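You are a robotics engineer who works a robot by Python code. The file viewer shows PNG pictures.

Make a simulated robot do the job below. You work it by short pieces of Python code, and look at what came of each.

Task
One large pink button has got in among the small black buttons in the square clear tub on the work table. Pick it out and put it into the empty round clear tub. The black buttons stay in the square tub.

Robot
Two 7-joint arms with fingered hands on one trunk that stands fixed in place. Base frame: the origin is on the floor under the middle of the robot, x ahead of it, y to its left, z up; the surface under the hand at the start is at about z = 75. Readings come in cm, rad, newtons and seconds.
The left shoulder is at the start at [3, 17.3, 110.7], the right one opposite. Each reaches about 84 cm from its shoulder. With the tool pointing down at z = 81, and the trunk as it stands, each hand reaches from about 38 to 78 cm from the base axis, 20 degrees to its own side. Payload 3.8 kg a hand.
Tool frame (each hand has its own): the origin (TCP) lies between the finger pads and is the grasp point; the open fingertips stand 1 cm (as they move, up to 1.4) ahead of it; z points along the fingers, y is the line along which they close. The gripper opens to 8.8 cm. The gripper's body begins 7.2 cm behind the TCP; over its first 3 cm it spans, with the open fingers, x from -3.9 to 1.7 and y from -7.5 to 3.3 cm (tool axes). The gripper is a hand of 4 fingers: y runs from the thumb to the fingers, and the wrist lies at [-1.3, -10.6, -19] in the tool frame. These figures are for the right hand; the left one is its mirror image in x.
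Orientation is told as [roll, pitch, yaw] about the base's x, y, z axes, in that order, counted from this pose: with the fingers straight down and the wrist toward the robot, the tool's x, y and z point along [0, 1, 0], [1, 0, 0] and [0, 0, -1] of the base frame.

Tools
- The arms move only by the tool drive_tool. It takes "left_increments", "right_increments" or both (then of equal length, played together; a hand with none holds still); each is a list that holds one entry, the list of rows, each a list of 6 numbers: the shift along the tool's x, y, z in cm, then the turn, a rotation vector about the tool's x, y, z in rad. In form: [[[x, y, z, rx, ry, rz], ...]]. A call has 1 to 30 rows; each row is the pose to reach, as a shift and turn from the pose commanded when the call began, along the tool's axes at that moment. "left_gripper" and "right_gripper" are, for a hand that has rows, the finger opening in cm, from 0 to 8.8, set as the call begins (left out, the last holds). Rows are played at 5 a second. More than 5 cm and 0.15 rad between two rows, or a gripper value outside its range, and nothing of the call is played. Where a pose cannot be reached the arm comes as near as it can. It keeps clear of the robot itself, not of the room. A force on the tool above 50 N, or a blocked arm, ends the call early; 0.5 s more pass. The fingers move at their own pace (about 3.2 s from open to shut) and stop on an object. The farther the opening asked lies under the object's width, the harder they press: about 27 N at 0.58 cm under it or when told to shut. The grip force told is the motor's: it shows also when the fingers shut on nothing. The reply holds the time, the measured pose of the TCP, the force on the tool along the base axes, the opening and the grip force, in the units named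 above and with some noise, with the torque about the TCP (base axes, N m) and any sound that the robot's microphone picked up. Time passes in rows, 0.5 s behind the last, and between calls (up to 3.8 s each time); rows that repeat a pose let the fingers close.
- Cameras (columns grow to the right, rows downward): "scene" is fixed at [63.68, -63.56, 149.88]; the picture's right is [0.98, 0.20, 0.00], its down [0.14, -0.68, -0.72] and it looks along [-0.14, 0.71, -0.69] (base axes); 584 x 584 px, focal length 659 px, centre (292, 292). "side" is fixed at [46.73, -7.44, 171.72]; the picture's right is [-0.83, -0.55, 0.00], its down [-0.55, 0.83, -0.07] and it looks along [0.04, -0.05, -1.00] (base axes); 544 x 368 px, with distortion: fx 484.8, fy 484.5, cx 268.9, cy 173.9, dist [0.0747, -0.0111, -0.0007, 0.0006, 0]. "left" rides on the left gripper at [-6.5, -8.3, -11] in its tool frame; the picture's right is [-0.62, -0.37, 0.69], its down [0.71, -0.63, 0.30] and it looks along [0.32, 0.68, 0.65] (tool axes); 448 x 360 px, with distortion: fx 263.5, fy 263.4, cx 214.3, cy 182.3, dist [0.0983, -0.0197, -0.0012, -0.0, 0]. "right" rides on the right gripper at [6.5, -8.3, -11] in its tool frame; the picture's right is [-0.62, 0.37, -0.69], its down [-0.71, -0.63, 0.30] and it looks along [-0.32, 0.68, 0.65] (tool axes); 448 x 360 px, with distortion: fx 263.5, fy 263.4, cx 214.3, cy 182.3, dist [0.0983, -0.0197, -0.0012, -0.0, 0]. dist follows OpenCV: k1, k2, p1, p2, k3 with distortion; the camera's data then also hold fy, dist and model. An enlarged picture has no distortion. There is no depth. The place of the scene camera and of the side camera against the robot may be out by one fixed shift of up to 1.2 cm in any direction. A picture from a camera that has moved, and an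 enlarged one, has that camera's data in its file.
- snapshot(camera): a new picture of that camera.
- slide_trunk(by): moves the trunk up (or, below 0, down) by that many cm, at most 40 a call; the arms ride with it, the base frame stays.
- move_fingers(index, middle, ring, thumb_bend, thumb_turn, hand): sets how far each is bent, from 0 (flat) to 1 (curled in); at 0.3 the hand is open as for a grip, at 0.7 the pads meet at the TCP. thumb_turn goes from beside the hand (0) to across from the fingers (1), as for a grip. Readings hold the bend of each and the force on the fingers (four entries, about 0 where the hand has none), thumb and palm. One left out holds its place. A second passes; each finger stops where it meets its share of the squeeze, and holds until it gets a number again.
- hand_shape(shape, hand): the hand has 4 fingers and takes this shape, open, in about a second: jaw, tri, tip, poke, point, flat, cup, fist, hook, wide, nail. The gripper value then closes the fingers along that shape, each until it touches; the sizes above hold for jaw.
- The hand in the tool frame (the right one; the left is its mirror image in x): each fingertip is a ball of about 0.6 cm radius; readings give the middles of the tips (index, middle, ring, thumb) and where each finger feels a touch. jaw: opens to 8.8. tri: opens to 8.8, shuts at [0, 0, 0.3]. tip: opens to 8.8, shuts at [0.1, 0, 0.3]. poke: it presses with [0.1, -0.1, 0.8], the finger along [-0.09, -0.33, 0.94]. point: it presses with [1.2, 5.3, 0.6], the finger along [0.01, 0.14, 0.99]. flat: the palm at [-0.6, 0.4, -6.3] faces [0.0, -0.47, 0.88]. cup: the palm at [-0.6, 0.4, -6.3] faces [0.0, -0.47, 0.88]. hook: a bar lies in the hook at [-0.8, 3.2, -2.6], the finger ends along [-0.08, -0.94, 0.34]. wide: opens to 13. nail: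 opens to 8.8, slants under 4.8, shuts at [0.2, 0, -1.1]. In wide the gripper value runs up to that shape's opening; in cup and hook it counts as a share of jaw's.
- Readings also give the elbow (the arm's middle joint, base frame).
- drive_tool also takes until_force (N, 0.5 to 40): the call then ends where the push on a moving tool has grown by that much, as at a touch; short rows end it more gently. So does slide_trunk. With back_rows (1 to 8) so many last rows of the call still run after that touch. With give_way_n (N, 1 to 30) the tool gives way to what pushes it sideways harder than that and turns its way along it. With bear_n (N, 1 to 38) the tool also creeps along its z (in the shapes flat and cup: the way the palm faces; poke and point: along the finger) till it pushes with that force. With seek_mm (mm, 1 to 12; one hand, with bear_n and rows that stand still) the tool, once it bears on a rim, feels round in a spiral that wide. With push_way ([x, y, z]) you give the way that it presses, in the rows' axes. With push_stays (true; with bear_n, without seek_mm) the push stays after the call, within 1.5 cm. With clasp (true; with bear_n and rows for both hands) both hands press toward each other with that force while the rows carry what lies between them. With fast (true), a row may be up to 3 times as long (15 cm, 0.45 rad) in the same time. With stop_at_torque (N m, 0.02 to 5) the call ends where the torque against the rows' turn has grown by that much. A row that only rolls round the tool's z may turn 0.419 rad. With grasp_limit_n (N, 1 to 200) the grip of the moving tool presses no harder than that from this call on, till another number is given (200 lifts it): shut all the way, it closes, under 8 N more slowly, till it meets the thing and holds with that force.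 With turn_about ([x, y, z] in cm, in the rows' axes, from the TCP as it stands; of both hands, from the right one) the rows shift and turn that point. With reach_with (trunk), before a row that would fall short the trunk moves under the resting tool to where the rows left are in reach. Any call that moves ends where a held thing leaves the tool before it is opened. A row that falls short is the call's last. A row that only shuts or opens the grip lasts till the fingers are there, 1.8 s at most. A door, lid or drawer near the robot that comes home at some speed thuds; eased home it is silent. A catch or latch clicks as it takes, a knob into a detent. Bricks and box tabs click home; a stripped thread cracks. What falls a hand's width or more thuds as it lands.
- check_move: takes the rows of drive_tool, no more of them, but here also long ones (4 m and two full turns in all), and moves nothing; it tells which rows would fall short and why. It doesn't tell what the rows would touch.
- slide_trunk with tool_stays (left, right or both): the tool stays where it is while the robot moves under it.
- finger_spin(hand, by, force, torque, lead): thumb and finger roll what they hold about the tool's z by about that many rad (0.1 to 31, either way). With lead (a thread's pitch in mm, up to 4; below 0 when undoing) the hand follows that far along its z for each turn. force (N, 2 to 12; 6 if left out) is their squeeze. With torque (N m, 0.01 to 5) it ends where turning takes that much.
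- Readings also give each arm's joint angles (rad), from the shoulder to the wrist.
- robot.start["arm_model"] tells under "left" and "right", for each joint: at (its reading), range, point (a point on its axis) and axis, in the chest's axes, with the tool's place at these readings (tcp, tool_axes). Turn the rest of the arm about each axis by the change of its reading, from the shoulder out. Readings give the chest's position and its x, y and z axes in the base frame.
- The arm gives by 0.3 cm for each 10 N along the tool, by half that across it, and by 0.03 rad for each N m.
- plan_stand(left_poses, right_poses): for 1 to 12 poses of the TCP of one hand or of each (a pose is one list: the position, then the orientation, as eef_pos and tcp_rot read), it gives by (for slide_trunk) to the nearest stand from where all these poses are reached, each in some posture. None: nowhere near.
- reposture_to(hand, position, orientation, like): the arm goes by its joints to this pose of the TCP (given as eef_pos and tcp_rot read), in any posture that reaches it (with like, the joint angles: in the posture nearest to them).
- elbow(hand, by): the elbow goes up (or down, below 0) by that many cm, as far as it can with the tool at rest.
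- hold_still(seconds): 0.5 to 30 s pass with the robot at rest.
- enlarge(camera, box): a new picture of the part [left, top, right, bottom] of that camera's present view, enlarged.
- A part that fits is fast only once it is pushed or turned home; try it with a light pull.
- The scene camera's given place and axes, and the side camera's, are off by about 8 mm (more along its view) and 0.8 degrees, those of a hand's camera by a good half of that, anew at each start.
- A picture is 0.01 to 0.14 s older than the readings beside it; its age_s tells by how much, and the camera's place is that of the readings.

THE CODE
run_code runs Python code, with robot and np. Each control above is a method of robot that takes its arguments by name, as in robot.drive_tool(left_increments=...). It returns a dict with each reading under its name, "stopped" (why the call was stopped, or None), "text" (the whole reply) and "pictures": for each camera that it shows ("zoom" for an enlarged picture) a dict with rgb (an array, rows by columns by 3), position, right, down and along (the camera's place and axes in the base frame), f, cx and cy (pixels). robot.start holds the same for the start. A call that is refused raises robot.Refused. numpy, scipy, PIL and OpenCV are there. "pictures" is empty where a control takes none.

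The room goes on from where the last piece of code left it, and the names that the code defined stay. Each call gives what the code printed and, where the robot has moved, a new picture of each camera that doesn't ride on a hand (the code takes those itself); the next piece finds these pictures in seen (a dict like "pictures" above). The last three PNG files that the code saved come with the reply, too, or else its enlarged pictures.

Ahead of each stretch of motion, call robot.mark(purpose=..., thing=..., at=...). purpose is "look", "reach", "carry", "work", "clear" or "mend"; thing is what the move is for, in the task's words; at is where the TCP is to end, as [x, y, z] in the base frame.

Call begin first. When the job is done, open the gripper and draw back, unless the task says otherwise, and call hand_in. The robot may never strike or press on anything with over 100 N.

Request:
begin()

```text
The code runs in /workdir/runs/start0.
time_s: 0.0
left_eef_pos: [52.03, 15.24, 105.85]
left_tcp_rot: [-0.001, 0.001, -0.001]
left_ft_force: [0.2, -0.4, 0.3]
left_wrist_torque: [0.0, -0.03, -0.03]
left_gripper_width: 8.76
left_finger_force: 0.0
left_shape: jaw
left_bend: [0.3, 0.3, 0.3, 0.3, 0.97]
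left_finger forces: [0.0, 0.0, 0.0, 0.0, 0.0, 0.0]
left_fingertips: [[-0.53, 4.97, 0.21], [0.86, 4.99, 0.33], [2.32, 5.0, -0.08], [-0.05, -4.95, 0.03]]
left_joint angles: [-0.222, 0.33, -0.087, 1.943, -0.984, 0.412, 0.862]
left_elbow: [16.57, 24.74, 139.0]
right_eef_pos: [46.0, -38.28, 104.89]
right_tcp_rot: [0.001, 0.0, 0.0]
right_ft_force: [-0.1, 0.4, -0.1]
right_wrist_torque: [-0.01, 0.01, 0.01]
right_gripper_width: 8.78
right_finger_force: 0.0
right_shape: jaw
right_bend: [0.3, 0.3, 0.3, 0.3, 0.97]
right_finger forces: [0.0, 0.0, 0.0, 0.1, 0.1, 0.1]
right_fingertips: [[0.53, 4.92, 0.22], [-0.91, 4.96, 0.3], [-2.34, 4.92, -0.01], [0.02, -4.98, 0.15]]
right_joint angles: [0.405, 0.157, -0.068, 1.922, 0.113, 0.344, -0.679]
right_elbow: [10.75, -31.36, 138.99]
trunk travel left (down, up): [-11.4, 47.6]
chest position: [-0.03, -0.05, 110.72]
chest axes: [[1.0, 0.0, -0.0002], [0.0, 1.0, 0.0001], [0.0002, -0.0001, 1.0]]
at 0 s; pictures: scene, side
```

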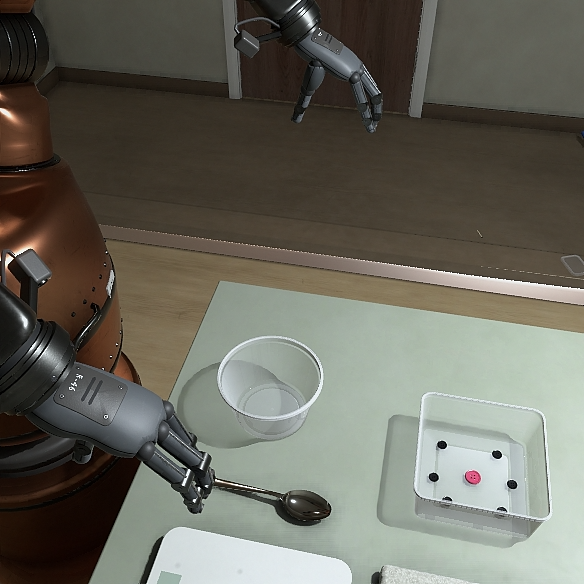

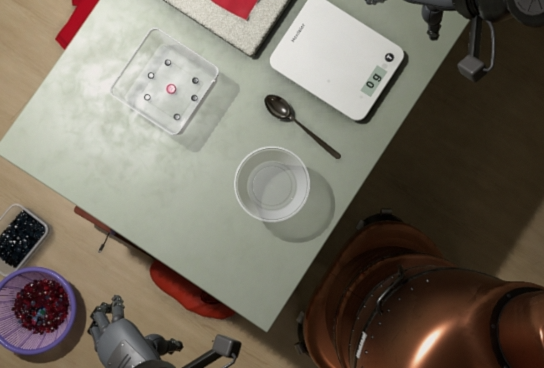

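```python
from PIL import Image
import pprint
print(robot.start.keys())
for k,v in robot.start['pictures'].items():
    print(k,{a:b for a,b in v.items() if a!='rgb'})
pprint.pprint(robot.start['arm_model'])
Z={}
def zoom(name,cam,box):
    r=robot.enlarge(camera=cam,box=box)
    p=r['pictures']['zoom']
    Z[name]=p
    Image.fromarray(p['rgb']).save(name+'.png')
    print(name,p['rgb'].shape,{a:b for a,b in p.items() if a!='rgb'})
    return p
zoom('s1','scene',[395,380,570,555])
zoom('d1','side',[100,20,230,150])
zoom('s2','scene',[200,320,340,460])
```

```text
dict_keys(['stopped', 'text', 'time_s', 'left_eef_pos', 'left_tcp_rot', 'left_ft_force', 'left_wrist_torque', 'left_gripper_width', 'left_finger_force', 'left_shape', 'left_bend', 'left_finger forces', 'left_fingertips', 'left_joint angles', 'left_elbow', 'right_eef_pos', 'right_tcp_rot', 'right_ft_force', 'right_wrist_torque', 'right_gripper_width', 'right_finger_force', 'right_shape', 'right_bend', 'right_finger forces', 'right_fingertips', 'right_joint angles', 'right_elbow', 'trunk travel left (down, up)', 'chest position', 'chest axes', 'pictures', 'arm_model'])
scene {'position': array([ 63.68, -63.56, 149.88]), 'right': array([0.98  , 0.1988, 0.    ]), 'down': array([ 0.1376, -0.6785, -0.7216]), 'along': array([-0.1435,  0.7072, -0.6923]), 'f': 659.3, 'cx': 292.0, 'cy': 292.0, 'age_s': 0.076}
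right {'position': array([ 37.66, -31.67, 115.85]), 'right': array([ 0.3685, -0.6193,  0.6933]), 'down': array([-0.629 , -0.7152, -0.3045]), 'along': array([ 0.6845, -0.3239, -0.6531]), 'f': 263.5, 'cx': 214.3, 'cy': 182.3, 'fy': 263.4, 'dist': array([ 0.0983, -0.0197, -0.0012, -0.    ,  0.    ]), 'model': 'radial', 'age_s': 0.038}
left {'position': array([ 43.65,   8.58, 116.68]), 'right': array([-0.3681, -0.6209, -0.6921]), 'down': array([-0.6306,  0.7137, -0.3049]), 'along': array([ 0.6833,  0.3242, -0.6542]), 'f': 263.5, 'cx': 214.3, 'cy': 182.3, 'fy': 263.4, 'dist': array([ 0.0983, -0.0197, -0.0012, -0.    ,  0.    ]), 'model': 'radial', 'age_s': 0.047}
side {'position': array([ 46.73,  -7.44, 171.72]), 'right': array([-0.8328, -0.5535,  0.    ]), 'down': array([-0.5523,  0.831 , -0.0658]), 'along': array([ 0.0364, -0.0548, -0.9978]), 'f': 484.8, 'cx': 268.9, 'cy': 173.9, 'fy': 484.5, 'dist': array([ 0.0747, -0.0111, -0.0007,  0.0006,  0.    ]), 'model': 'radial', 'age_s': 0.04}
{'left': {'at': [-0.22131,
                 0.32969,
                 -0.08727,
                 1.94273,
                 -0.98506,
                 0.41137,
                 0.86149],
          'axis': [[-0.0002, 0.343, 0.9394],
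                   [0.2195, 0.9165, -0.3345],
                   [-0.3157, -0.2577, -0.9132],
                   [0.1383, 0.9396, -0.313],
                   [-0.7599, 0.3034, 0.575],
                   [0.6058, 0.6514, 0.4569],
                   [-0.6022, 0.0, 0.7984]],
          'point': [[2.98, 11.93, -14.83],
                    [2.97, 17.35, 0.03],
                    [6.03, 19.84, 8.86],
                    [16.48, 24.86, 28.54],
                    [25.97, 22.53, 25.75],
                    [41.35, 16.39, 14.11],
                    [45.57, 16.39, 8.53]],
          'range': [[-2.25147, 2.25147],
                    [-1.46608, 2.05949],
                    [-2.56563, 2.56563],
                    [0.03491, 2.56563],
                    [-2.86234, 2.86234],
                    [-2.00713, 2.00713],
                    [-3.00197, 3.00197]],
          'slides': [False, False, False, False, False, False, False],
          'tcp': [51.95, 15.13, -4.86],
          'tool_axes': [[-0.0001, 1.0, -0.0001],
                        [1.0, 0.0001, 0.0005],
                        [0.0005, -0.0001, -1.0]]},
 'right': {'at': [0.40474,
                  0.15621,
                  -0.06859,
                  1.92178,
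                  0.1131,
                  0.34383,
                  -0.67876],
           'axis': [[0.0002, 0.3429, -0.9394],
                    [0.3937, 0.8635, 0.3153],
                    [0.1428, -0.3962, 0.907],
                    [0.455, 0.8401, 0.2954],
                    [0.7763, -0.2117, -0.5938],
                    [0.5014, 0.7783, 0.378],
                    [0.602, -0.0001, -0.7985]],
           'point': [[2.98, -11.92, -14.83],
                     [2.97, -17.34, 0.03],
                     [4.35, -21.17, 8.8],
                     [10.7, -31.43, 28.2],
                     [19.64, -35.22, 25.2],
                     [35.35, -39.5, 13.19],
                     [39.56, -39.5, 7.6]],
           'range': [[-2.25147, 2.25147],
                     [-1.46608, 2.05949],
                     [-2.56563, 2.56563],
                     [0.03491, 2.56563],
                     [-2.86234, 2.86234],
                     [-2.00713, 2.00713],
                     [-3.00197, 3.00197]],
           'slides': [False, False, False, False, False, False, False],
           'tcp': [45.94, -38.24, -5.79],
           'tool_axes': [[0.0001, 1.0, 0.0],
                         [1.0, -0.0001, 0.0003],
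                         [0.0003, 0.0, -1.0]]}}
s1 (584, 584, 3) {'position': array([ 63.68, -63.56, 149.88]), 'right': array([0.98  , 0.1988, 0.    ]), 'down': array([ 0.1376, -0.6785, -0.7216]), 'along': array([-0.1435,  0.7072, -0.6923]), 'f': 2200.3, 'cx': -343.7, 'cy': -293.7, 'age_s': 0.076}
d1 (371, 544, 3) {'position': array([ 46.73,  -7.44, 171.72]), 'right': array([-0.8328, -0.5535,  0.    ]), 'down': array([-0.5523,  0.831 , -0.0658]), 'along': array([ 0.0364, -0.0548, -0.9978]), 'f': 1394.2, 'cx': 568.3, 'cy': 439.2, 'age_s': 0.04}
s2 (584, 584, 3) {'position': array([ 63.68, -63.56, 149.88]), 'right': array([0.98  , 0.1988, 0.    ]), 'down': array([ 0.1376, -0.6785, -0.7216]), 'along': array([-0.1435,  0.7072, -0.6923]), 'f': 2750.4, 'cx': 383.8, 'cy': -116.8, 'age_s': 0.076}
at 0 s; pictures: s1.png, d1.png, s2.png
```

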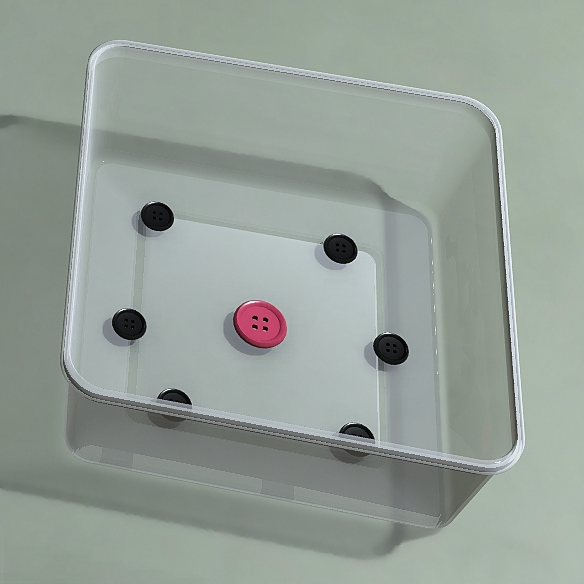

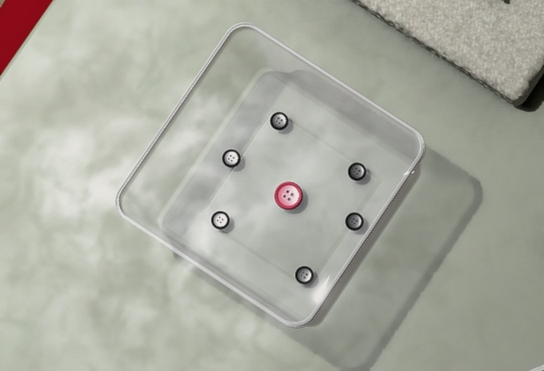

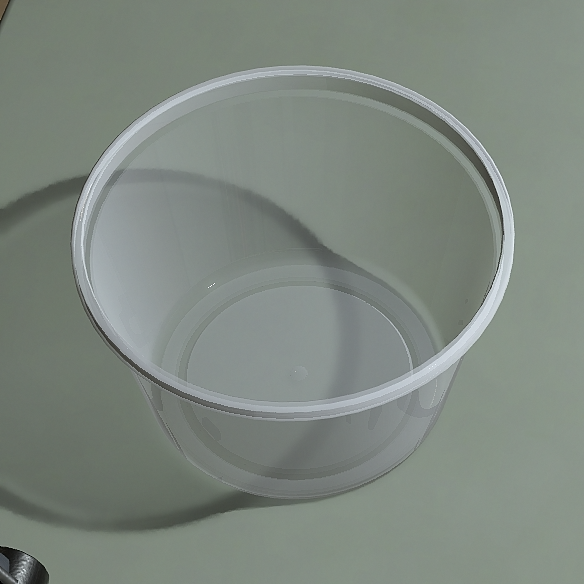

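```python
import cv2
zoom('d2','side',[220,140,330,230])
for c in ['left','right']:
    p=robot.snapshot(camera=c)['pictures'][c]
    Z[c+'0']=p
    Image.fromarray(p['rgb']).resize((896,720),Image.LANCZOS).save(c+'0.png')
def ray(p,u,v):
    fy=p.get('fy',p['f'])
    if 'dist' in p:
        K=np.array([[p['f'],0,p['cx']],[0,fy,p['cy']],[0,0,1]])
        x,y=cv2.undistortPoints(np.array([[[u,v]]],float),K,np.array(p['dist'])).ravel()
    else:
        x,y=(u-p['cx'])/p['f'],(v-p['cy'])/fy
    d=np.array(p['along'])+x*np.array(p['right'])+y*np.array(p['down'])
    return np.array(p['position']),d/np.linalg.norm(d)
def onz(p,u,v,z):
    o,d=ray(p,u,v); return o+d*(z-o[2])/d[2]
def tri(*rs):
    A=np.zeros((3,3));b=np.zeros(3)
    for o,d in rs:
        M=np.eye(3)-np.outer(d,d);A+=M;b+=M@o
    X=np.linalg.solve(A,b)
    return X,[np.linalg.norm(np.cross(X-o,d)) for o,d in rs]
def proj(p,X):
    X=np.atleast_2d(X)-p['position']
    c=np.stack([X@p['right'],X@p['down'],X@p['along']],1)
    K=np.array([[p['f'],0,p['cx']],[0,p.get('fy',p['f']),p['cy']],[0,0,1]])
    return cv2.projectPoints(c,np.zeros(3),np.zeros(3),K,np.array(p.get('dist',np.zeros(5))))[0].reshape(-1,2)
np.set_printoptions(precision=3,suppress=True)
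pairs={'pink':((260,323),(288.5,195)),'a':((157,216),(304,275)),'b':((340,248),(220,220)),'c':((391,348),(231.5,158)),'d':((357,437),(279,121)),'e':((174,403),(357,171.5)),'f':((129,324),(354.5,221))}
for k,(a,b) in pairs.items():
    print(k,tri(ray(Z['s1'],*a),ray(Z['d1'],*b)))
```

```text
d2 (371, 544, 3) {'position': array([ 46.73,  -7.44, 171.72]), 'right': array([-0.8328, -0.5535,  0.    ]), 'down': array([-0.5523,  0.831 , -0.0658]), 'along': array([ 0.0364, -0.0548, -0.9978]), 'f': 1998.4, 'cx': 246.8, 'cy': 139.8, 'age_s': 0.04}
pink (array([ 76.737, -16.089,  75.261]), [np.float64(0.6199216995434964), np.float64(0.6199216995434893)])
a (array([ 72.715, -11.993,  75.102]), [np.float64(0.6653797838245941), np.float64(0.6653797838246004)])
b (array([ 79.824, -11.981,  75.015]), [np.float64(0.6221540008121436), np.float64(0.6221540008121185)])
c (array([ 81.61 , -16.079,  75.103]), [np.float64(0.6026654032535864), np.float64(0.6026654032535679)])
d (array([ 80.245, -20.098,  75.264]), [np.float64(0.5846284074547048), np.float64(0.5846284074547252)])
e (array([ 73.643, -20.115,  75.349]), [np.float64(0.618968810686682), np.float64(0.6189688106866649)])
f (array([ 71.86 , -17.107,  75.244]), [np.float64(0.6428745082755918), np.float64(0.6428745082756058)])
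at 0 s; pictures: d2.png, left0.png, right0.png
```

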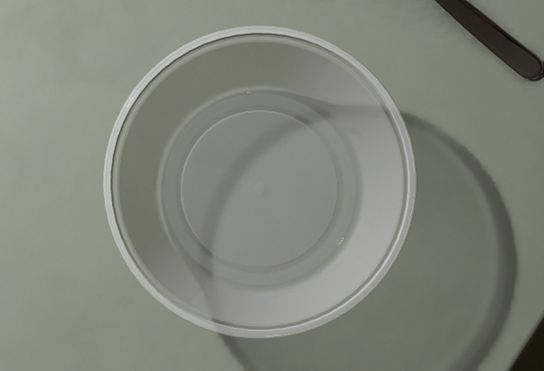

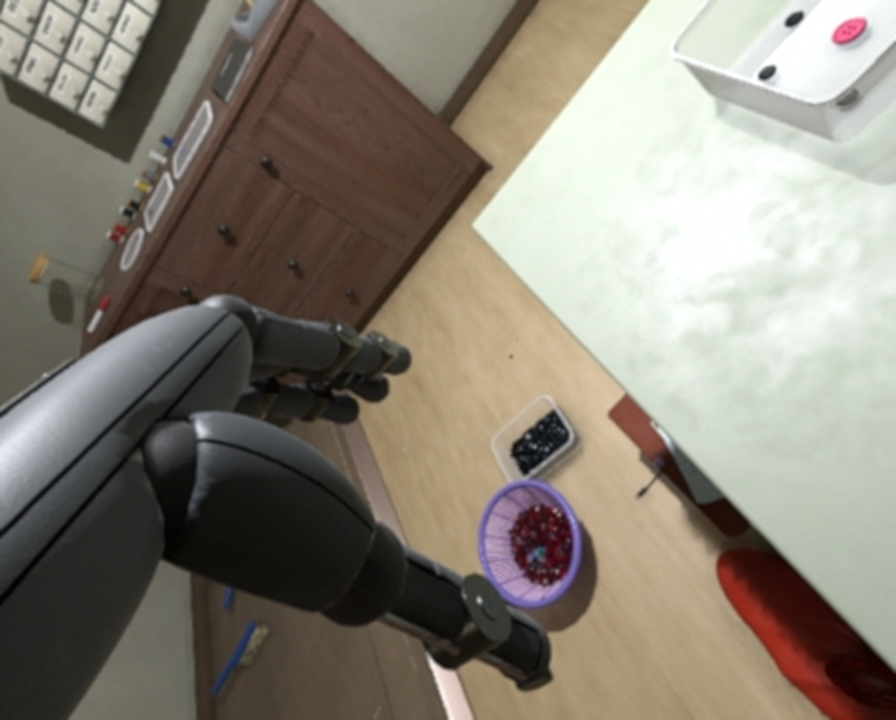

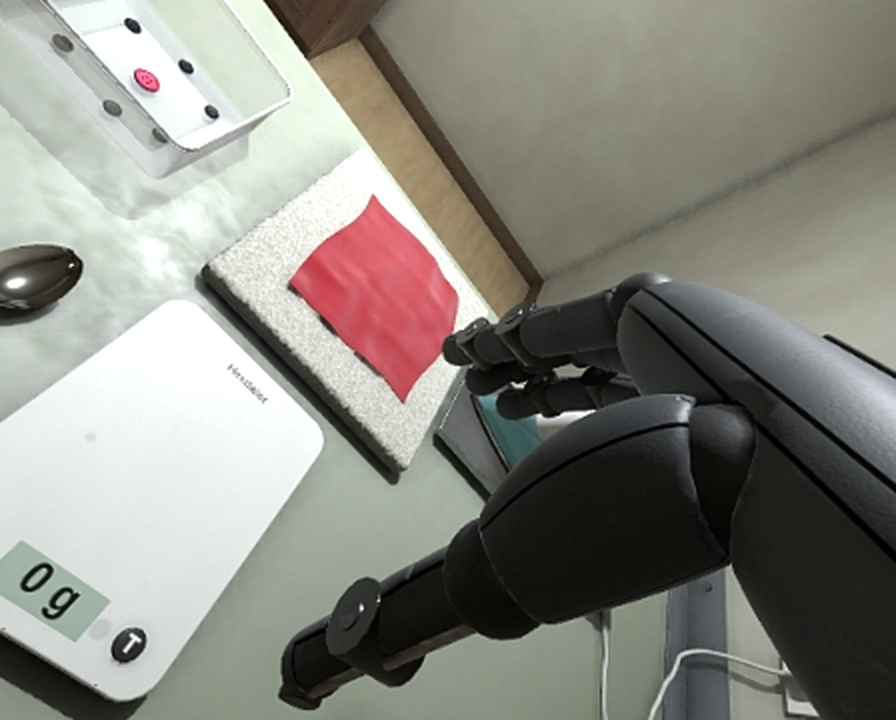

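```python
zoom('r1','right',[0,0,155,115])
zoom('l1','left',[330,0,448,90])
zoom('s3','scene',[450,455,496,501])
```

```text
r1 (358, 448, 3) {'position': array([ 37.66, -31.67, 115.85]), 'right': array([ 0.368, -0.619,  0.693]), 'down': array([-0.629, -0.715, -0.304]), 'along': array([ 0.684, -0.324, -0.653]), 'f': 807.8, 'cx': 622.1, 'cy': 543.9, 'age_s': 0.038}
l1 (358, 448, 3) {'position': array([ 43.65,   8.58, 116.68]), 'right': array([-0.368, -0.621, -0.692]), 'down': array([-0.631,  0.714, -0.305]), 'along': array([ 0.683,  0.324, -0.654]), 'f': 1079.8, 'cx': -450.0, 'cy': 710.3, 'age_s': 0.047}
s3 (584, 584, 3) {'position': array([ 63.68, -63.56, 149.88]), 'right': array([0.98 , 0.199, 0.   ]), 'down': array([ 0.138, -0.678, -0.722]), 'along': array([-0.143,  0.707, -0.692]), 'f': 8370.6, 'cx': -2005.9, 'cy': -2069.4, 'age_s': 0.076}
at 0 s; pictures: r1.png, l1.png, s3.png
```

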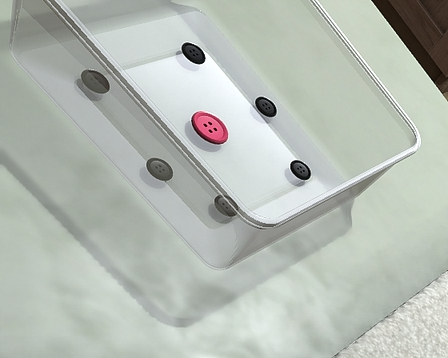

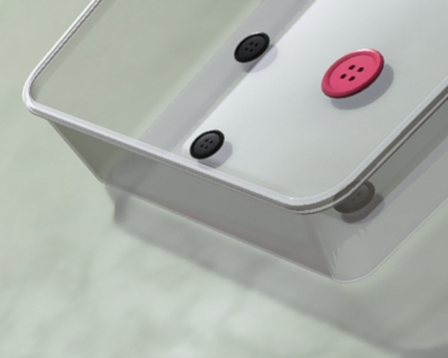

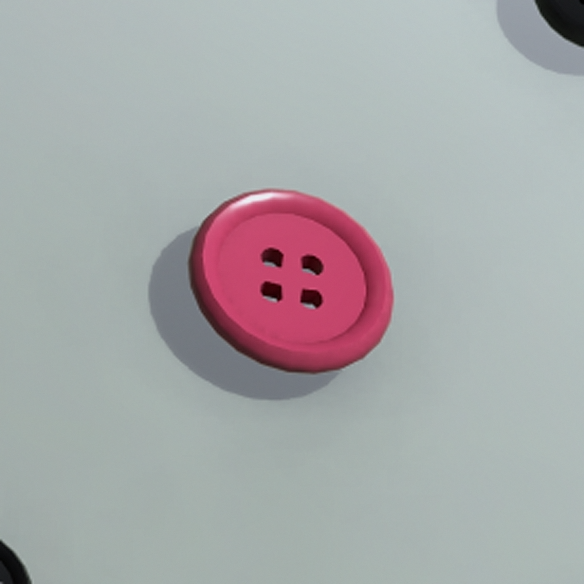

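```python
def pink(p):
    im=p['rgb'].astype(int)
    m=((im[...,0]-im[...,1])>45)&((im[...,0]-im[...,2])>15)&(im[...,2]>=im[...,1]-3)
    n,lab,st,cen=cv2.connectedComponentsWithStats(m.astype(np.uint8))
    k=1+np.argmax(st[1:,4])
    c=max(cv2.findContours((lab==k).astype(np.uint8),cv2.RETR_EXTERNAL,cv2.CHAIN_APPROX_NONE)[0],key=len)
    return cv2.fitEllipse(c)
E={k:pink(Z[k]) for k in ['s3','d1','r1','l1']}
print(E)
R={k:ray(Z[k],*E[k][0]) for k in E}
import itertools
for n in (2,3,4):
  for c in itertools.combinations(R,n):
    X,e=tri(*[R[k] for k in c]);print(c,X,np.array(e))
for k in E:
    dep=(X-Z[k]['position'])@Z[k]['along']
    print(k,np.array(E[k][1])*dep/Z[k]['f'],onz(Z[k],*E[k][0],75.4))
# rim corners
for nm,a,b,c,d in [('near-left',(100,47),(300,326),None,(305,207)),('far-left',(491,108),(117,204),None,(27,100)),('far-right',(513,463),(240,24),(419,146),None),('near-right',(70,385),(423,143),(255,224),None)]:
    print(nm,tri(ray(Z['s1'],*a),ray(Z['d1'],*b)))
    if c: print('  ',tri(ray(Z['s1'],*a),ray(Z['d1'],*b),ray(Z['r1'],*c)))
    if d: print('  ',tri(ray(Z['s1'],*a),ray(Z['d1'],*b),ray(Z['l1'],*d)))
print('round bottom',tri(ray(Z['s2'],298,373),ray(Z['d2'],259,189)))
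from scipy.optimize import least_squares
ps=[(72,255),(300,66),(514,240),(300,413),(120,138),(450,114),(460,352),(130,358)]
pd=[(104,182),(260,26),(415,182),(260,337)]
for z in [80,81,82,83,84,85]:
    out=[]
    for k,pp in (('s2',ps),('d2',pd)):
        P=np.array([onz(Z[k],*q,z)[:2] for q in pp])
        s=least_squares(lambda x:np.linalg.norm(P-x[:2],axis=1)-x[2],[50,-15,7]);out.append(s.x)
    print(z,out)
```

```text
{'s3': ((293.6564025878906, 279.388916015625), (167.30691528320312, 209.43463134765625), 121.73319244384766), 'd1': ((17.78016471862793, 23.835290908813477), (38.62688064575195, 84.9431381225586), 27.267601013183594), 'r1': ((210.02532958984375, 126.77803802490234), (23.003835678100586, 40.75019073486328), 127.83485412597656), 'l1': ((351.0854797363281, 72.62846374511719), (36.52556610107422, 67.27686309814453), 59.20452117919922)}
('s3', 'd1') [ 83.034 -17.92   87.657] [8.873 8.873]
('s3', 'r1') [ 77.813 -14.394  73.889] [0.55 0.55]
('s3', 'l1') [ 77.439 -15.362  74.252] [0.147 0.147]
('d1', 'r1') [ 98.778 -11.902  61.853] [8.05 8.05]
('d1', 'l1') [ 96.705 -20.285  62.47 ] [8.934 8.934]
('r1', 'l1') [ 76.272 -14.623  75.723] [0.132 0.132]
('s3', 'd1', 'r1') [ 83.56  -14.887  77.409] [ 6.61  12.53   6.426]
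('s3', 'd1', 'l1') [ 82.978 -15.754  78.149] [ 6.123 12.714  6.894]
('s3', 'r1', 'l1') [ 77.267 -14.941  74.631] [0.55  0.739 0.369]
('d1', 'r1', 'l1') [ 87.53  -15.232  71.633] [11.793  6.324  7.332]
('s3', 'd1', 'r1', 'l1') [ 82.319 -15.049  76.018] [ 5.032 14.282  4.688  5.155]
s3 [1.654 2.071] [ 77.359 -15.995  75.4  ]
d1 [2.693 5.922] [ 98.896 -15.693  75.4  ]
r1 [1.458 2.583] [ 76.767 -14.466  75.4  ]
l1 [1.534 2.826] [ 76.362 -14.74   75.4  ]
near-left (array([69.489, -8.766, 80.979]), [np.float64(0.6689836345273238), np.float64(0.6689836345273306)])
   (array([69.776, -8.189, 80.146]), [np.float64(0.500998056912504), np.float64(1.0240091406204743), np.float64(0.6021411953379424)])
far-left (array([84.135, -8.823, 81.061]), [np.float64(0.681869214585006), np.float64(0.681869214585029)])
   (array([84.483, -8.288, 80.094]), [np.float64(0.6916977533143327), np.float64(0.8932161575624481), np.float64(0.4147253086456396)])
far-right (array([ 84.07 , -23.354,  81.009]), [np.float64(0.49236305178504225), np.float64(0.49236305178505063)])
   (array([ 84.047, -22.936,  80.98 ]), [np.float64(0.5907931800942006), np.float64(0.6603921145059842), np.float64(0.7290044656512126)])
near-right (array([ 69.445, -23.383,  80.938]), [np.float64(0.5156285917679958), np.float64(0.5156285917680038)])
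   (array([ 69.356, -22.783,  80.878]), [np.float64(0.7056862879524003), np.float64(0.8076384237832578), np.float64(1.038575751860529)])
round bottom (array([ 49.243, -10.875,  75.033]), [np.float64(0.8274406541659735), np.float64(0.8274406541659619)])
80 [array([49.58 , -8.67 ,  7.154]), array([ 48.548, -11.232,   7.146])]
81 [array([49.782, -9.455,  7.052]), array([ 48.528, -11.191,   7.068])]
82 [array([ 49.983, -10.241,   6.949]), array([ 48.508, -11.149,   6.99 ])]
83 [array([ 50.185, -11.026,   6.847]), array([ 48.488, -11.108,   6.912])]
84 [array([ 50.387, -11.812,   6.745]), array([ 48.469, -11.067,   6.834])]
85 [array([ 50.589, -12.597,   6.642]), array([ 48.449, -11.025,   6.756])]
at 0 s; pictures: none, as the robot has not moved
```

```python
from scipy.spatial.transform import Rotation as Rot
R0=np.array([[0,1,0],[1,0,0],[0,0,-1.]]).T
def Rof(rpy): return Rot.from_euler('xyz',rpy).as_matrix()@R0
cmd={'p':np.array(robot.start['right_eef_pos'],float),'R':Rof([0,0,0])}
def rows_for(poses,p0=None,Rc=None):
    p0=cmd['p'] if p0 is None else p0; Rc=cmd['R'] if Rc is None else Rc
    return [[float(x) for x in np.r_[Rc.T@(np.array(p)-p0),Rot.from_matrix(Rc.T@R).as_rotvec()]] for p,R in poses]
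for yaw in [0,0.2,0.4,-0.2]:
    print(yaw,robot.plan_stand(right_poses=[[76.7,-15,75,0,0,yaw],[76.7,-15,88,0,0,yaw],[49.2,-10.5,88,0,0,yaw],[49.2,-10.5,77,0,0,yaw]])['text'])
    r=robot.check_move(right_increments=[rows_for([([76.7,-15,88],Rof([0,0,yaw])),([76.7,-15,81],Rof([0,0,yaw])),([76.7,-15,75],Rof([0,0,yaw]))])])
    print(r['text'])
```

```text
0 by: None
right hand would fall short: row 1, 2, 3 (row 1: the arm is stretched; short by 1.0 cm and 0.0 rad; no clear posture reaches the last pose from here; with reach_with the robot looks for a place from which the rows are in reach)
right fingertips at the last pose, as now bent (base frame): [[81.6, -14.5, 74.8], [81.7, -15.9, 74.7], [81.7, -17.3, 75.0], [71.7, -15.0, 74.9]]
0.2 by: None
right hand would fall short: row 1, 2, 3 (row 1: the arm is stretched; short by 1.6 cm and 0.0 rad; no clear posture reaches the last pose from here; with reach_with the robot looks for a place from which the rows are in reach)
right fingertips at the last pose, as now bent (base frame): [[81.4, -13.5, 74.8], [81.8, -14.9, 74.7], [82.0, -16.2, 75.0], [71.8, -16.0, 74.9]]
0.4 by: None
right hand would fall short: row 1, 2, 3 (row 1: the arm is stretched; short by 2.8 cm and 0.035 rad; no clear posture reaches the last pose from here; with reach_with the robot looks for a place from which the rows are in reach)
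right fingertips at the last pose, as now bent (base frame): [[81.0, -12.6, 74.8], [81.6, -13.9, 74.7], [82.2, -15.1, 75.0], [72.1, -16.9, 74.9]]
-0.2 by: None
right hand would fall short: row 1, 2, 3 (row 1: the arm is stretched; short by 1.0 cm and 0.0 rad; no clear posture reaches the last pose from here; with reach_with the robot looks for a place from which the rows are in reach)
right fingertips at the last pose, as now bent (base frame): [[81.6, -15.5, 74.8], [81.4, -16.8, 74.7], [81.1, -18.2, 75.0], [71.8, -14.0, 74.9]]
at 0 s; pictures: scene, side
```

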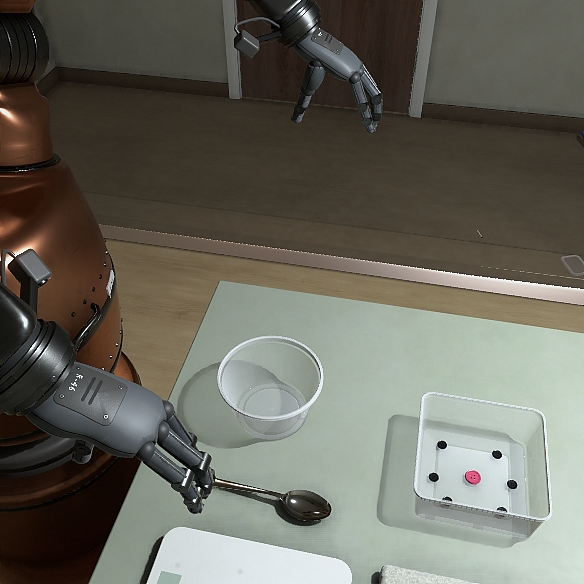

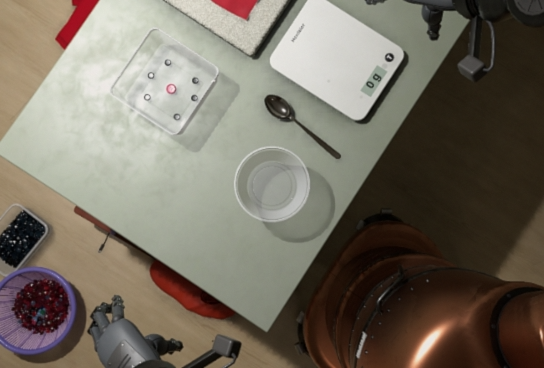

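```python
def Rt(yaw,side,pit):
    # side: turn about tool y (closing line stays level); pit: fingers lean away from robot
    return Rof([0,0,yaw])@Rot.from_rotvec([-pit,0,0]).as_matrix()@Rot.from_rotvec([0,side,0]).as_matrix()
def rpy(R): return Rot.from_matrix(R@R0.T).as_euler('xyz')
W=np.array([-1.3,-10.6,-19])
def bestyaw(side,pit):
    w=Rt(0,side,pit)@W
    return np.arctan2(2.3,73.7)-np.arctan2(-w[1],-w[0])
for side,pit in [(0,0),(0,.05),(0,.1),(0,.15),(.2,0),(.3,0),(.4,0),(.2,.05),(.3,.05),(-.4,0)]:
    y=bestyaw(side,pit);R=Rt(y,side,pit)
    t=robot.plan_stand(right_poses=[[76.7,-15,74.8,*map(float,rpy(R))]])['text']
    w=np.array([76.7,-15,74.8])+R@W
    print(side,pit,round(y,2),R[:,2],R@W,round(np.linalg.norm(w-[2.94,-17.39,99.35]),2),t)
zoom('rt','right',[120,270,230,360])
zoom('ri','right',[205,135,305,215])
zoom('sl','scene',[280,30,400,150])
```

```text
0 0 -0.09 [ 0.  0. -1.] [-10.674  -0.333  19.   ] 63.36 by: None
0 0.05 -0.08 [ 0.05  -0.004 -0.999] [-11.604  -0.362  18.446] 62.49 by: None
0 0.1 -0.07 [ 0.1   -0.007 -0.995] [-12.506  -0.39   17.847] 61.65 by: None
0 0.15 -0.07 [ 0.149 -0.01  -0.989] [-13.377  -0.417  17.203] 60.86 by: None
0.2 0 -0.41 [ 0.08   0.182 -0.98 ] [-11.735  -0.366  18.363] 62.37 by: None
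0.3 0 -0.54 [ 0.153  0.253 -0.955] [-12.618  -0.394  17.767] 61.55 by: None
0.4 0 -0.65 [ 0.236  0.31  -0.921] [-13.641  -0.426  16.994] 60.62 by: None
0.2 0.05 -0.38 [ 0.12   0.166 -0.979] [-12.558  -0.392  17.81 ] 61.6 by: None
0.3 0.05 -0.51 [ 0.185  0.235 -0.954] [-13.361  -0.417  17.215] 60.87 by: None
-0.4 0 0.56 [ 0.207 -0.33  -0.921] [-12.275  -0.383  18.006] 61.86 by: None
rt (358, 448, 3) {'position': array([ 37.66, -31.67, 115.85]), 'right': array([ 0.368, -0.619,  0.693]), 'down': array([-0.629, -0.715, -0.304]), 'along': array([ 0.684, -0.324, -0.653]), 'f': 1093.4, 'cx': 383.4, 'cy': -355.3, 'age_s': 0.038}
ri (358, 448, 3) {'position': array([ 37.66, -31.67, 115.85]), 'right': array([ 0.368, -0.619,  0.693]), 'down': array([-0.629, -0.715, -0.304]), 'along': array([ 0.684, -0.324, -0.653]), 'f': 1183.4, 'cx': 43.3, 'cy': 211.5, 'age_s': 0.038}
sl (584, 584, 3) {'position': array([ 63.68, -63.56, 149.88]), 'right': array([0.98 , 0.199, 0.   ]), 'down': array([ 0.138, -0.678, -0.722]), 'along': array([-0.143,  0.707, -0.692]), 'f': 3208.7, 'cx': 58.4, 'cy': 1275.1, 'age_s': 0.076}
at 0 s; pictures: scene, side, rt.png, ri.png, sl.png
```

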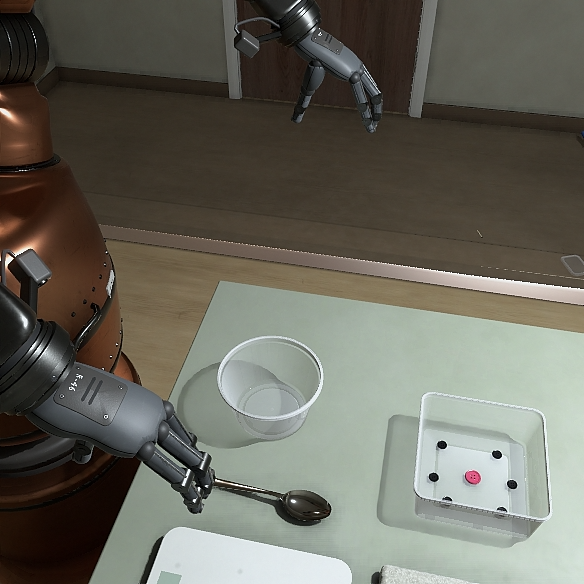

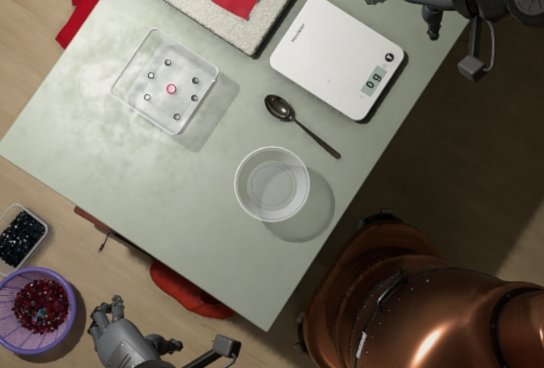

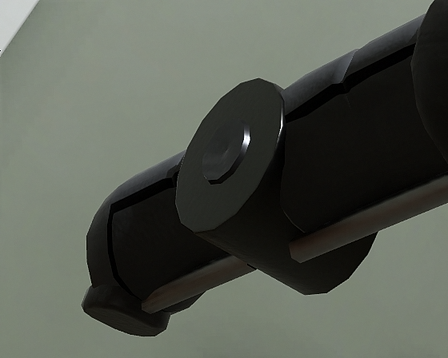

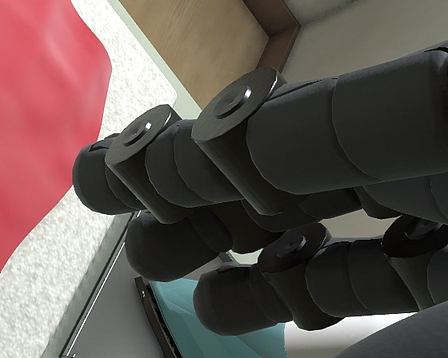

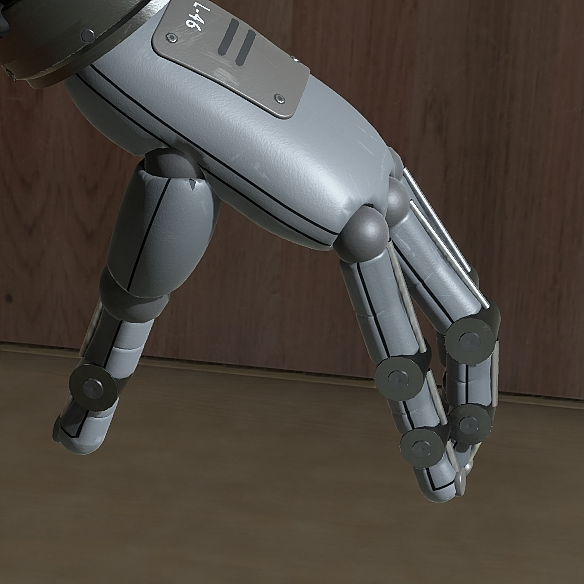

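```python
SH=np.array([2.94,-17.39,110.75])
for x in [70,72,73,74,75]:
    print(x,robot.plan_stand(right_poses=[[x,-15,74.8,0,0,-.09]])['text'])
for side,pit in [(0,0),(0,.04),(0,.06),(0,.08),(0,.1),(0,.15),(.2,0),(.25,0),(.3,0),(.4,0),(.2,.05)]:
    y=bestyaw(side,pit);R=Rt(y,side,pit)
    P=np.array([76.7,-15,74.8+11.0])
    r=robot.check_move(right_increments=[rows_for([(P+[-2,0,8],R),(P,R)])])
    print(side,pit,round(np.linalg.norm(P+R@W-SH),2),r['text'].split('\n')[0])
```

```text
70 by: -10.0
72 by: -10.0
73 by: None
74 by: None
75 by: None
0 0 63.4 right hand would fall short: row 2 (row 2: the arm is stretched; short by 2.3 cm and 0.0 rad; no clear posture reaches the last pose from here; it does with the tool turned by [-0.052, -0.524, 0.0] rad about the base axes; with reach_with the robot looks for a place from which the rows are in reach)
0 0.04 62.7 every row is in reach
0 0.06 62.36 every row is in reach
0 0.08 62.02 every row is in reach
0 0.1 61.7 every row is in reach
0 0.15 60.91 every row is in reach
0.2 0 62.41 every row is in reach
0.25 0 62.02 every row is in reach
0.3 0 61.59 every row is in reach
0.4 0 60.68 every row is in reach
0.2 0.05 61.65 every row is in reach
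at 0 s; pictures: scene, side
```

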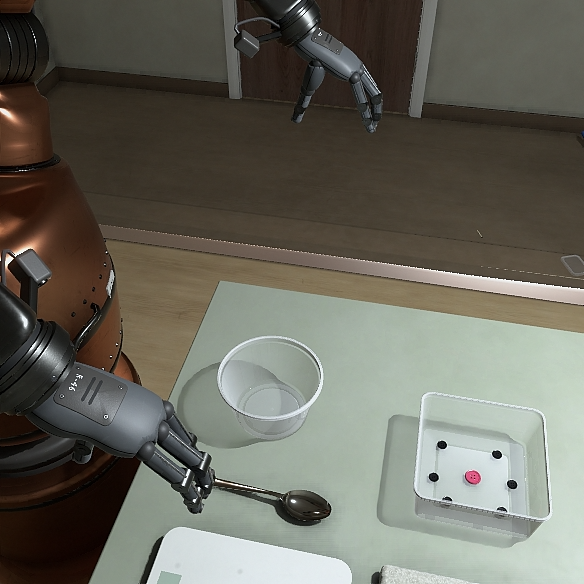

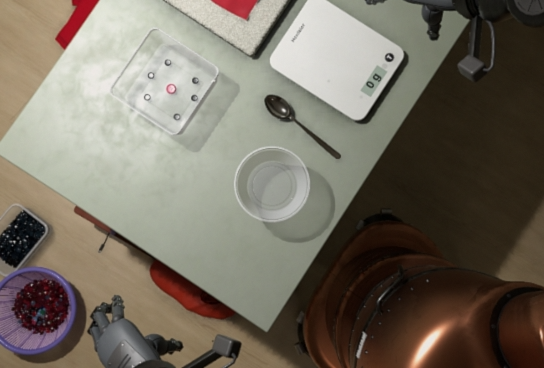

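```python
AM=robot.start['arm_model']['right']
def fk(q,pts=False):
    T=np.eye(4);out=[]
    for a,p,q0,qi in zip(AM['axis'],AM['point'],AM['at'],q):
        a=np.array(a)/np.linalg.norm(a);p=np.array(p)
        out.append(T[:3,:3]@p+T[:3,3])
        M=np.eye(4);M[:3,:3]=Rot.from_rotvec(a*(qi-q0)).as_matrix();M[:3,3]=p-M[:3,:3]@p
        T=T@M
    P=T[:3,:3]@np.array(AM['tcp'])+T[:3,3];R=T[:3,:3]@np.array(AM['tool_axes']).T
    return (P,R,out) if pts else (P,R)
for e in [0.035,0.1,0.2,0.3,0.4,0.5,0.6,0.7,0.8,0.9,1.0,1.1,1.2]:
    q=list(AM['at']);q[3]=e
    P,R,o=fk(q,True);print(e,np.linalg.norm(o[5]-o[1]))
R=Rt(-.09,0,0)
for x in np.arange(74.5,78.1,.4):
    P=np.array([x,-15,74.8+11.0])
    r=robot.check_move(right_increments=[rows_for([(P+[-4,0,8],R),(P+[-1,0,4],R),(P,R)])])
    print(round(x,1),round(np.linalg.norm(P+R@W-SH),2),r['text'].split('\n')[0][:110])
```

```text
0.035 62.1074941252685
0.1 62.270479125197966
0.2 62.39296674582199
0.3 62.35974795967943
0.4 62.17090618645321
0.5 61.826915665303495
0.6 61.32864033170417
0.7 60.67733177511599
0.8 59.87462628927978
0.9 58.92254103301672
1.0 57.823469326515735
1.1 56.580175116712596
1.2 55.1957866563041
74.5 61.21 every row is in reach
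74.9 61.61 every row is in reach
75.3 62.01 every row is in reach
75.7 62.4 every row is in reach
76.1 62.8 every row is in reach
76.5 63.2 right hand would fall short: row 3 (row 3: the arm is stretched; short by 1.8 cm and 0.0 rad; no clear posture
76.9 63.6 right hand would fall short: row 3 (row 3: the arm is stretched; short by 3.1 cm and 0.0 rad; no clear posture
77.3 64.0 right hand would fall short: row 2, 3 (row 2: the arm is stretched; short by 0.3 cm and 0.0 rad; no clear post
77.7 64.39 right hand would fall short: row 2, 3 (row 2: the arm is stretched; short by 1.0 cm and 0.0 rad; no clear post
at 0 s; pictures: scene, side
```

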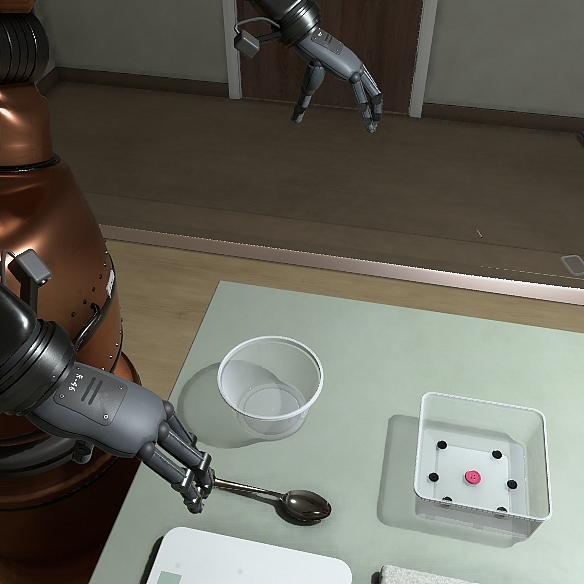

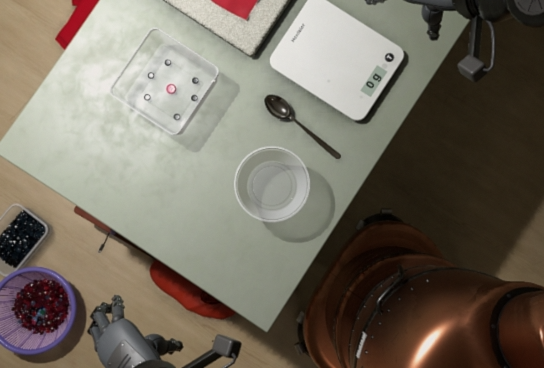

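```python
def show(r,keys=('stopped','time_s','right_eef_pos','right_tcp_rot','right_ft_force','right_wrist_torque','right_gripper_width','right_finger_force','right_bend','right_finger forces','right_fingertips','right_joint angles','chest position')):
    for k in keys: print(k,r.get(k))
robot.mark(purpose='reach',thing='large pink button',at=[76.7,-15.0,75.2])
r=robot.slide_trunk(by=-11.0)
print(r['stopped'],r['right_eef_pos'],r['left_eef_pos'])
r=robot.hand_shape(shape='nail',hand='right')
print(r['text'])
def snap(name,c='right'):
    p=robot.snapshot(camera=c)['pictures'][c]
    Z[name]=p
    Image.fromarray(p['rgb']).resize((896,720),Image.LANCZOS).save(name+'.png')
    return p
snap('r2')
last=r
```

```text
None [45.92, -38.26, 93.8] [52.08, 15.1, 94.81]
time_s: 2.8
left_eef_pos: [51.99, 15.06, 94.82]
left_tcp_rot: [-0.001, 0.001, -0.001]
left_ft_force: [0.3, -0.4, 0.3]
left_wrist_torque: [0.01, 0.0, 0.02]
left_gripper_width: 8.76
left_finger_force: 0.1
left_shape: jaw
left_bend: [0.3, 0.3, 0.3, 0.3, 0.97]
left_finger forces: [0.1, 0.0, 0.1, 0.0, 0.0, 0.0]
left_fingertips: [[-0.53, 4.97, 0.21], [0.86, 4.99, 0.33], [2.32, 5.0, -0.08], [-0.05, -4.95, 0.03]]
left_joint angles: [-0.218, 0.328, -0.082, 1.943, -0.986, 0.414, 0.864]
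left_elbow: [16.73, 24.81, 128.27]
right_eef_pos: [45.99, -38.23, 93.9]
right_tcp_rot: [0.001, 0.0, 0.0]
right_ft_force: [-0.3, 0.4, -0.2]
right_wrist_torque: [0.02, 0.01, 0.02]
right_gripper_width: 8.78
right_finger_force: 0.2
right_shape: nail
right_bend: [0.3, 0.9, 0.93, 0.33, 0.97]
right_finger forces: [0.1, 0.0, 0.0, 0.0, 0.0, 0.0]
right_fingertips: [[0.18, 4.97, 0.19], [-0.91, -0.28, -3.65], [-2.08, -0.68, -4.27], [0.02, -4.98, 0.15]]
right_joint angles: [0.405, 0.155, -0.068, 1.922, 0.112, 0.344, -0.677]
right_elbow: [10.61, -31.42, 127.71]
trunk travel left (down, up): [-0.4, 58.6]
chest position: [-0.0, -0.05, 99.66]
chest axes: [[1.0, 0.0, -0.0003], [0.0, 1.0, 0.0001], [0.0003, -0.0001, 1.0]]
at 3 s; pictures: scene, side, r2.png
```

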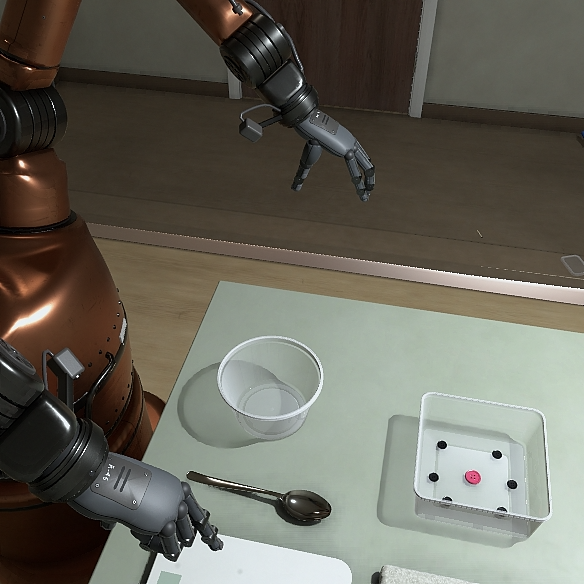

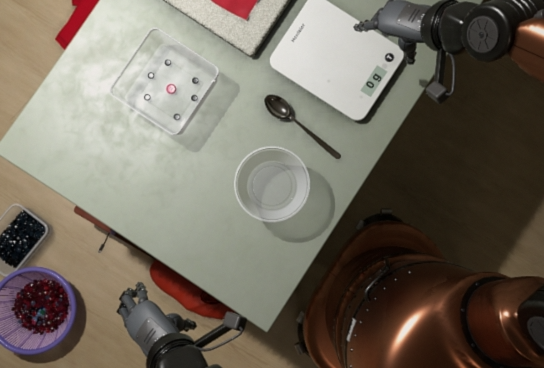

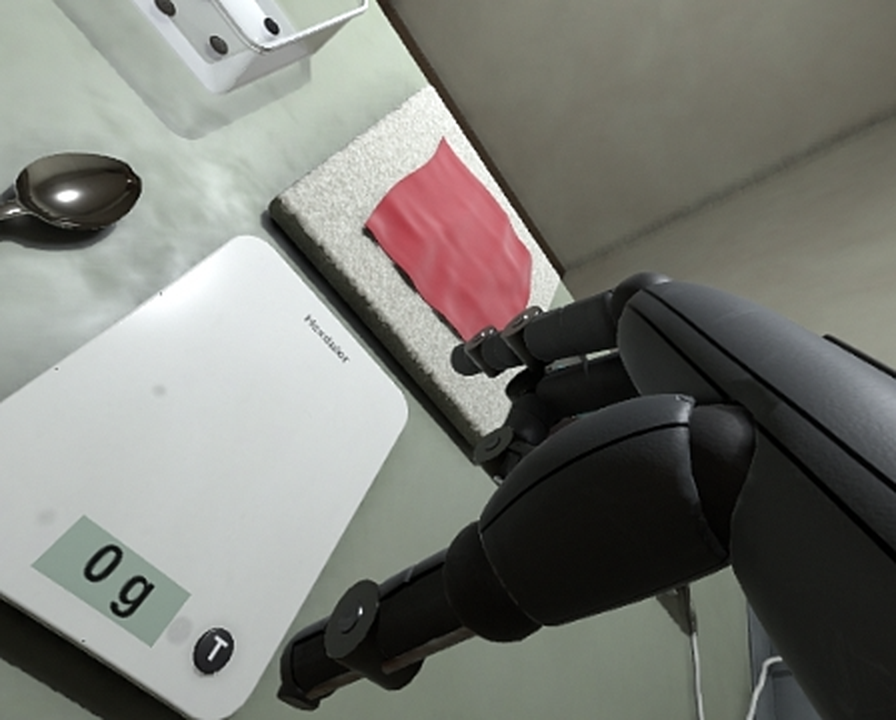

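```python
SH=np.array([2.97,-17.37,99.72])
P,R=fk(last['right_joint angles']);print(P+last['chest position'],rpy(R))
cmd['p']=np.array([45.96,-38.26,93.88]);cmd['R']=Rof([0,0,0])
def path(p1,R1,n,ease=True):
    p0,Rc=cmd['p'],cmd['R'];rv=Rot.from_matrix(Rc.T@R1).as_rotvec();out=[]
    for i in range(1,n+1):
        s=(1-np.cos(np.pi*i/n))/2 if ease else i/n
        out.append((p0+s*(np.array(p1)-p0),Rc@Rot.from_rotvec(s*rv).as_matrix()))
    return out
def go(poses,**kw):
    global last
    r=robot.drive_tool(right_increments=[rows_for(poses)],**kw)
    if r['stopped'] is None and 'bear_n' not in kw:
        cmd['p'],cmd['R']=np.array(poses[-1][0],float),poses[-1][1]
    else:
        cmd['p'],cmd['R']=np.array(r['right_eef_pos'],float),poses[-1][1]
    last=r
    return r
Rg=Rt(bestyaw(.1,.08),.1,.08)
Pp=np.array([75.7,-15.2,82.5])
print(np.linalg.norm(Pp+Rg@W-SH))
ps=path(Pp,Rg,16)
# keep a little higher while passing the tub's rim
ps=[(p+[0,0,2.5*np.sin(np.pi*((p[0]-cmd['p'][0])/(Pp[0]-cmd['p'][0]))**1.5)],R) for p,R in ps]
t=robot.check_move(right_increments=[rows_for(ps)])['text'];print(t)
if t.startswith('every'):
    robot.mark(purpose='reach',thing='large pink button',at=[float(x) for x in Pp])
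    r=go(ps,right_gripper=3.2);show(r);print(list(r['pictures']))
    snap('r3')
    zoom('s4','scene',[400,330,580,510])
    zoom('r3z','right',[110,150,300,320])
```

```text
[ 45.933 -38.292  93.919] [-0.    -0.001 -0.001]
60.28471086896363
every row is in reach
right fingertips at the last pose, as now bent (base frame): [[80.5, -16.2, 82.7], [74.9, -16.2, 86.0], [74.2, -17.4, 86.5], [70.9, -14.1, 82.0]]
stopped None
time_s 6.5
right_eef_pos [75.66, -15.31, 82.38]
right_tcp_rot [0.098, -0.081, -0.224]
right_ft_force [0.4, -0.5, 0.8]
right_wrist_torque [0.01, -0.01, -0.03]
right_gripper_width 3.18
right_finger_force 0.2
right_bend [0.65, 0.93, 0.95, 0.45, 1.0]
right_finger forces [0.1, 0.0, 0.0, 0.1, 0.0, 0.1]
right_fingertips [[0.1, 2.19, -1.1], [-0.7, -0.34, -3.98], [-2.13, -0.65, -4.69], [0.04, -2.3, -1.15]]
right_joint angles [-0.209, 1.248, -0.515, 0.768, 0.031, 0.457, 0.309]
chest position [-0.0, -0.04, 99.66]
[]
s4 (584, 584, 3) {'position': array([ 63.68, -63.56, 149.88]), 'right': array([0.98 , 0.199, 0.   ]), 'down': array([ 0.138, -0.678, -0.722]), 'along': array([-0.143,  0.707, -0.692]), 'f': 2139.2, 'cx': -350.4, 'cy': -123.3, 'age_s': 0.098}
r3z (358, 448, 3) {'position': array([67.68, -7.87, 93.33]), 'right': array([ 0.158, -0.738,  0.656]), 'down': array([-0.734, -0.532, -0.422]), 'along': array([ 0.66 , -0.416, -0.626]), 'f': 565.5, 'cx': 243.1, 'cy': 69.2, 'age_s': 0.028}
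at 6 s; pictures: scene, side, r3.png, s4.png, r3z.png
```

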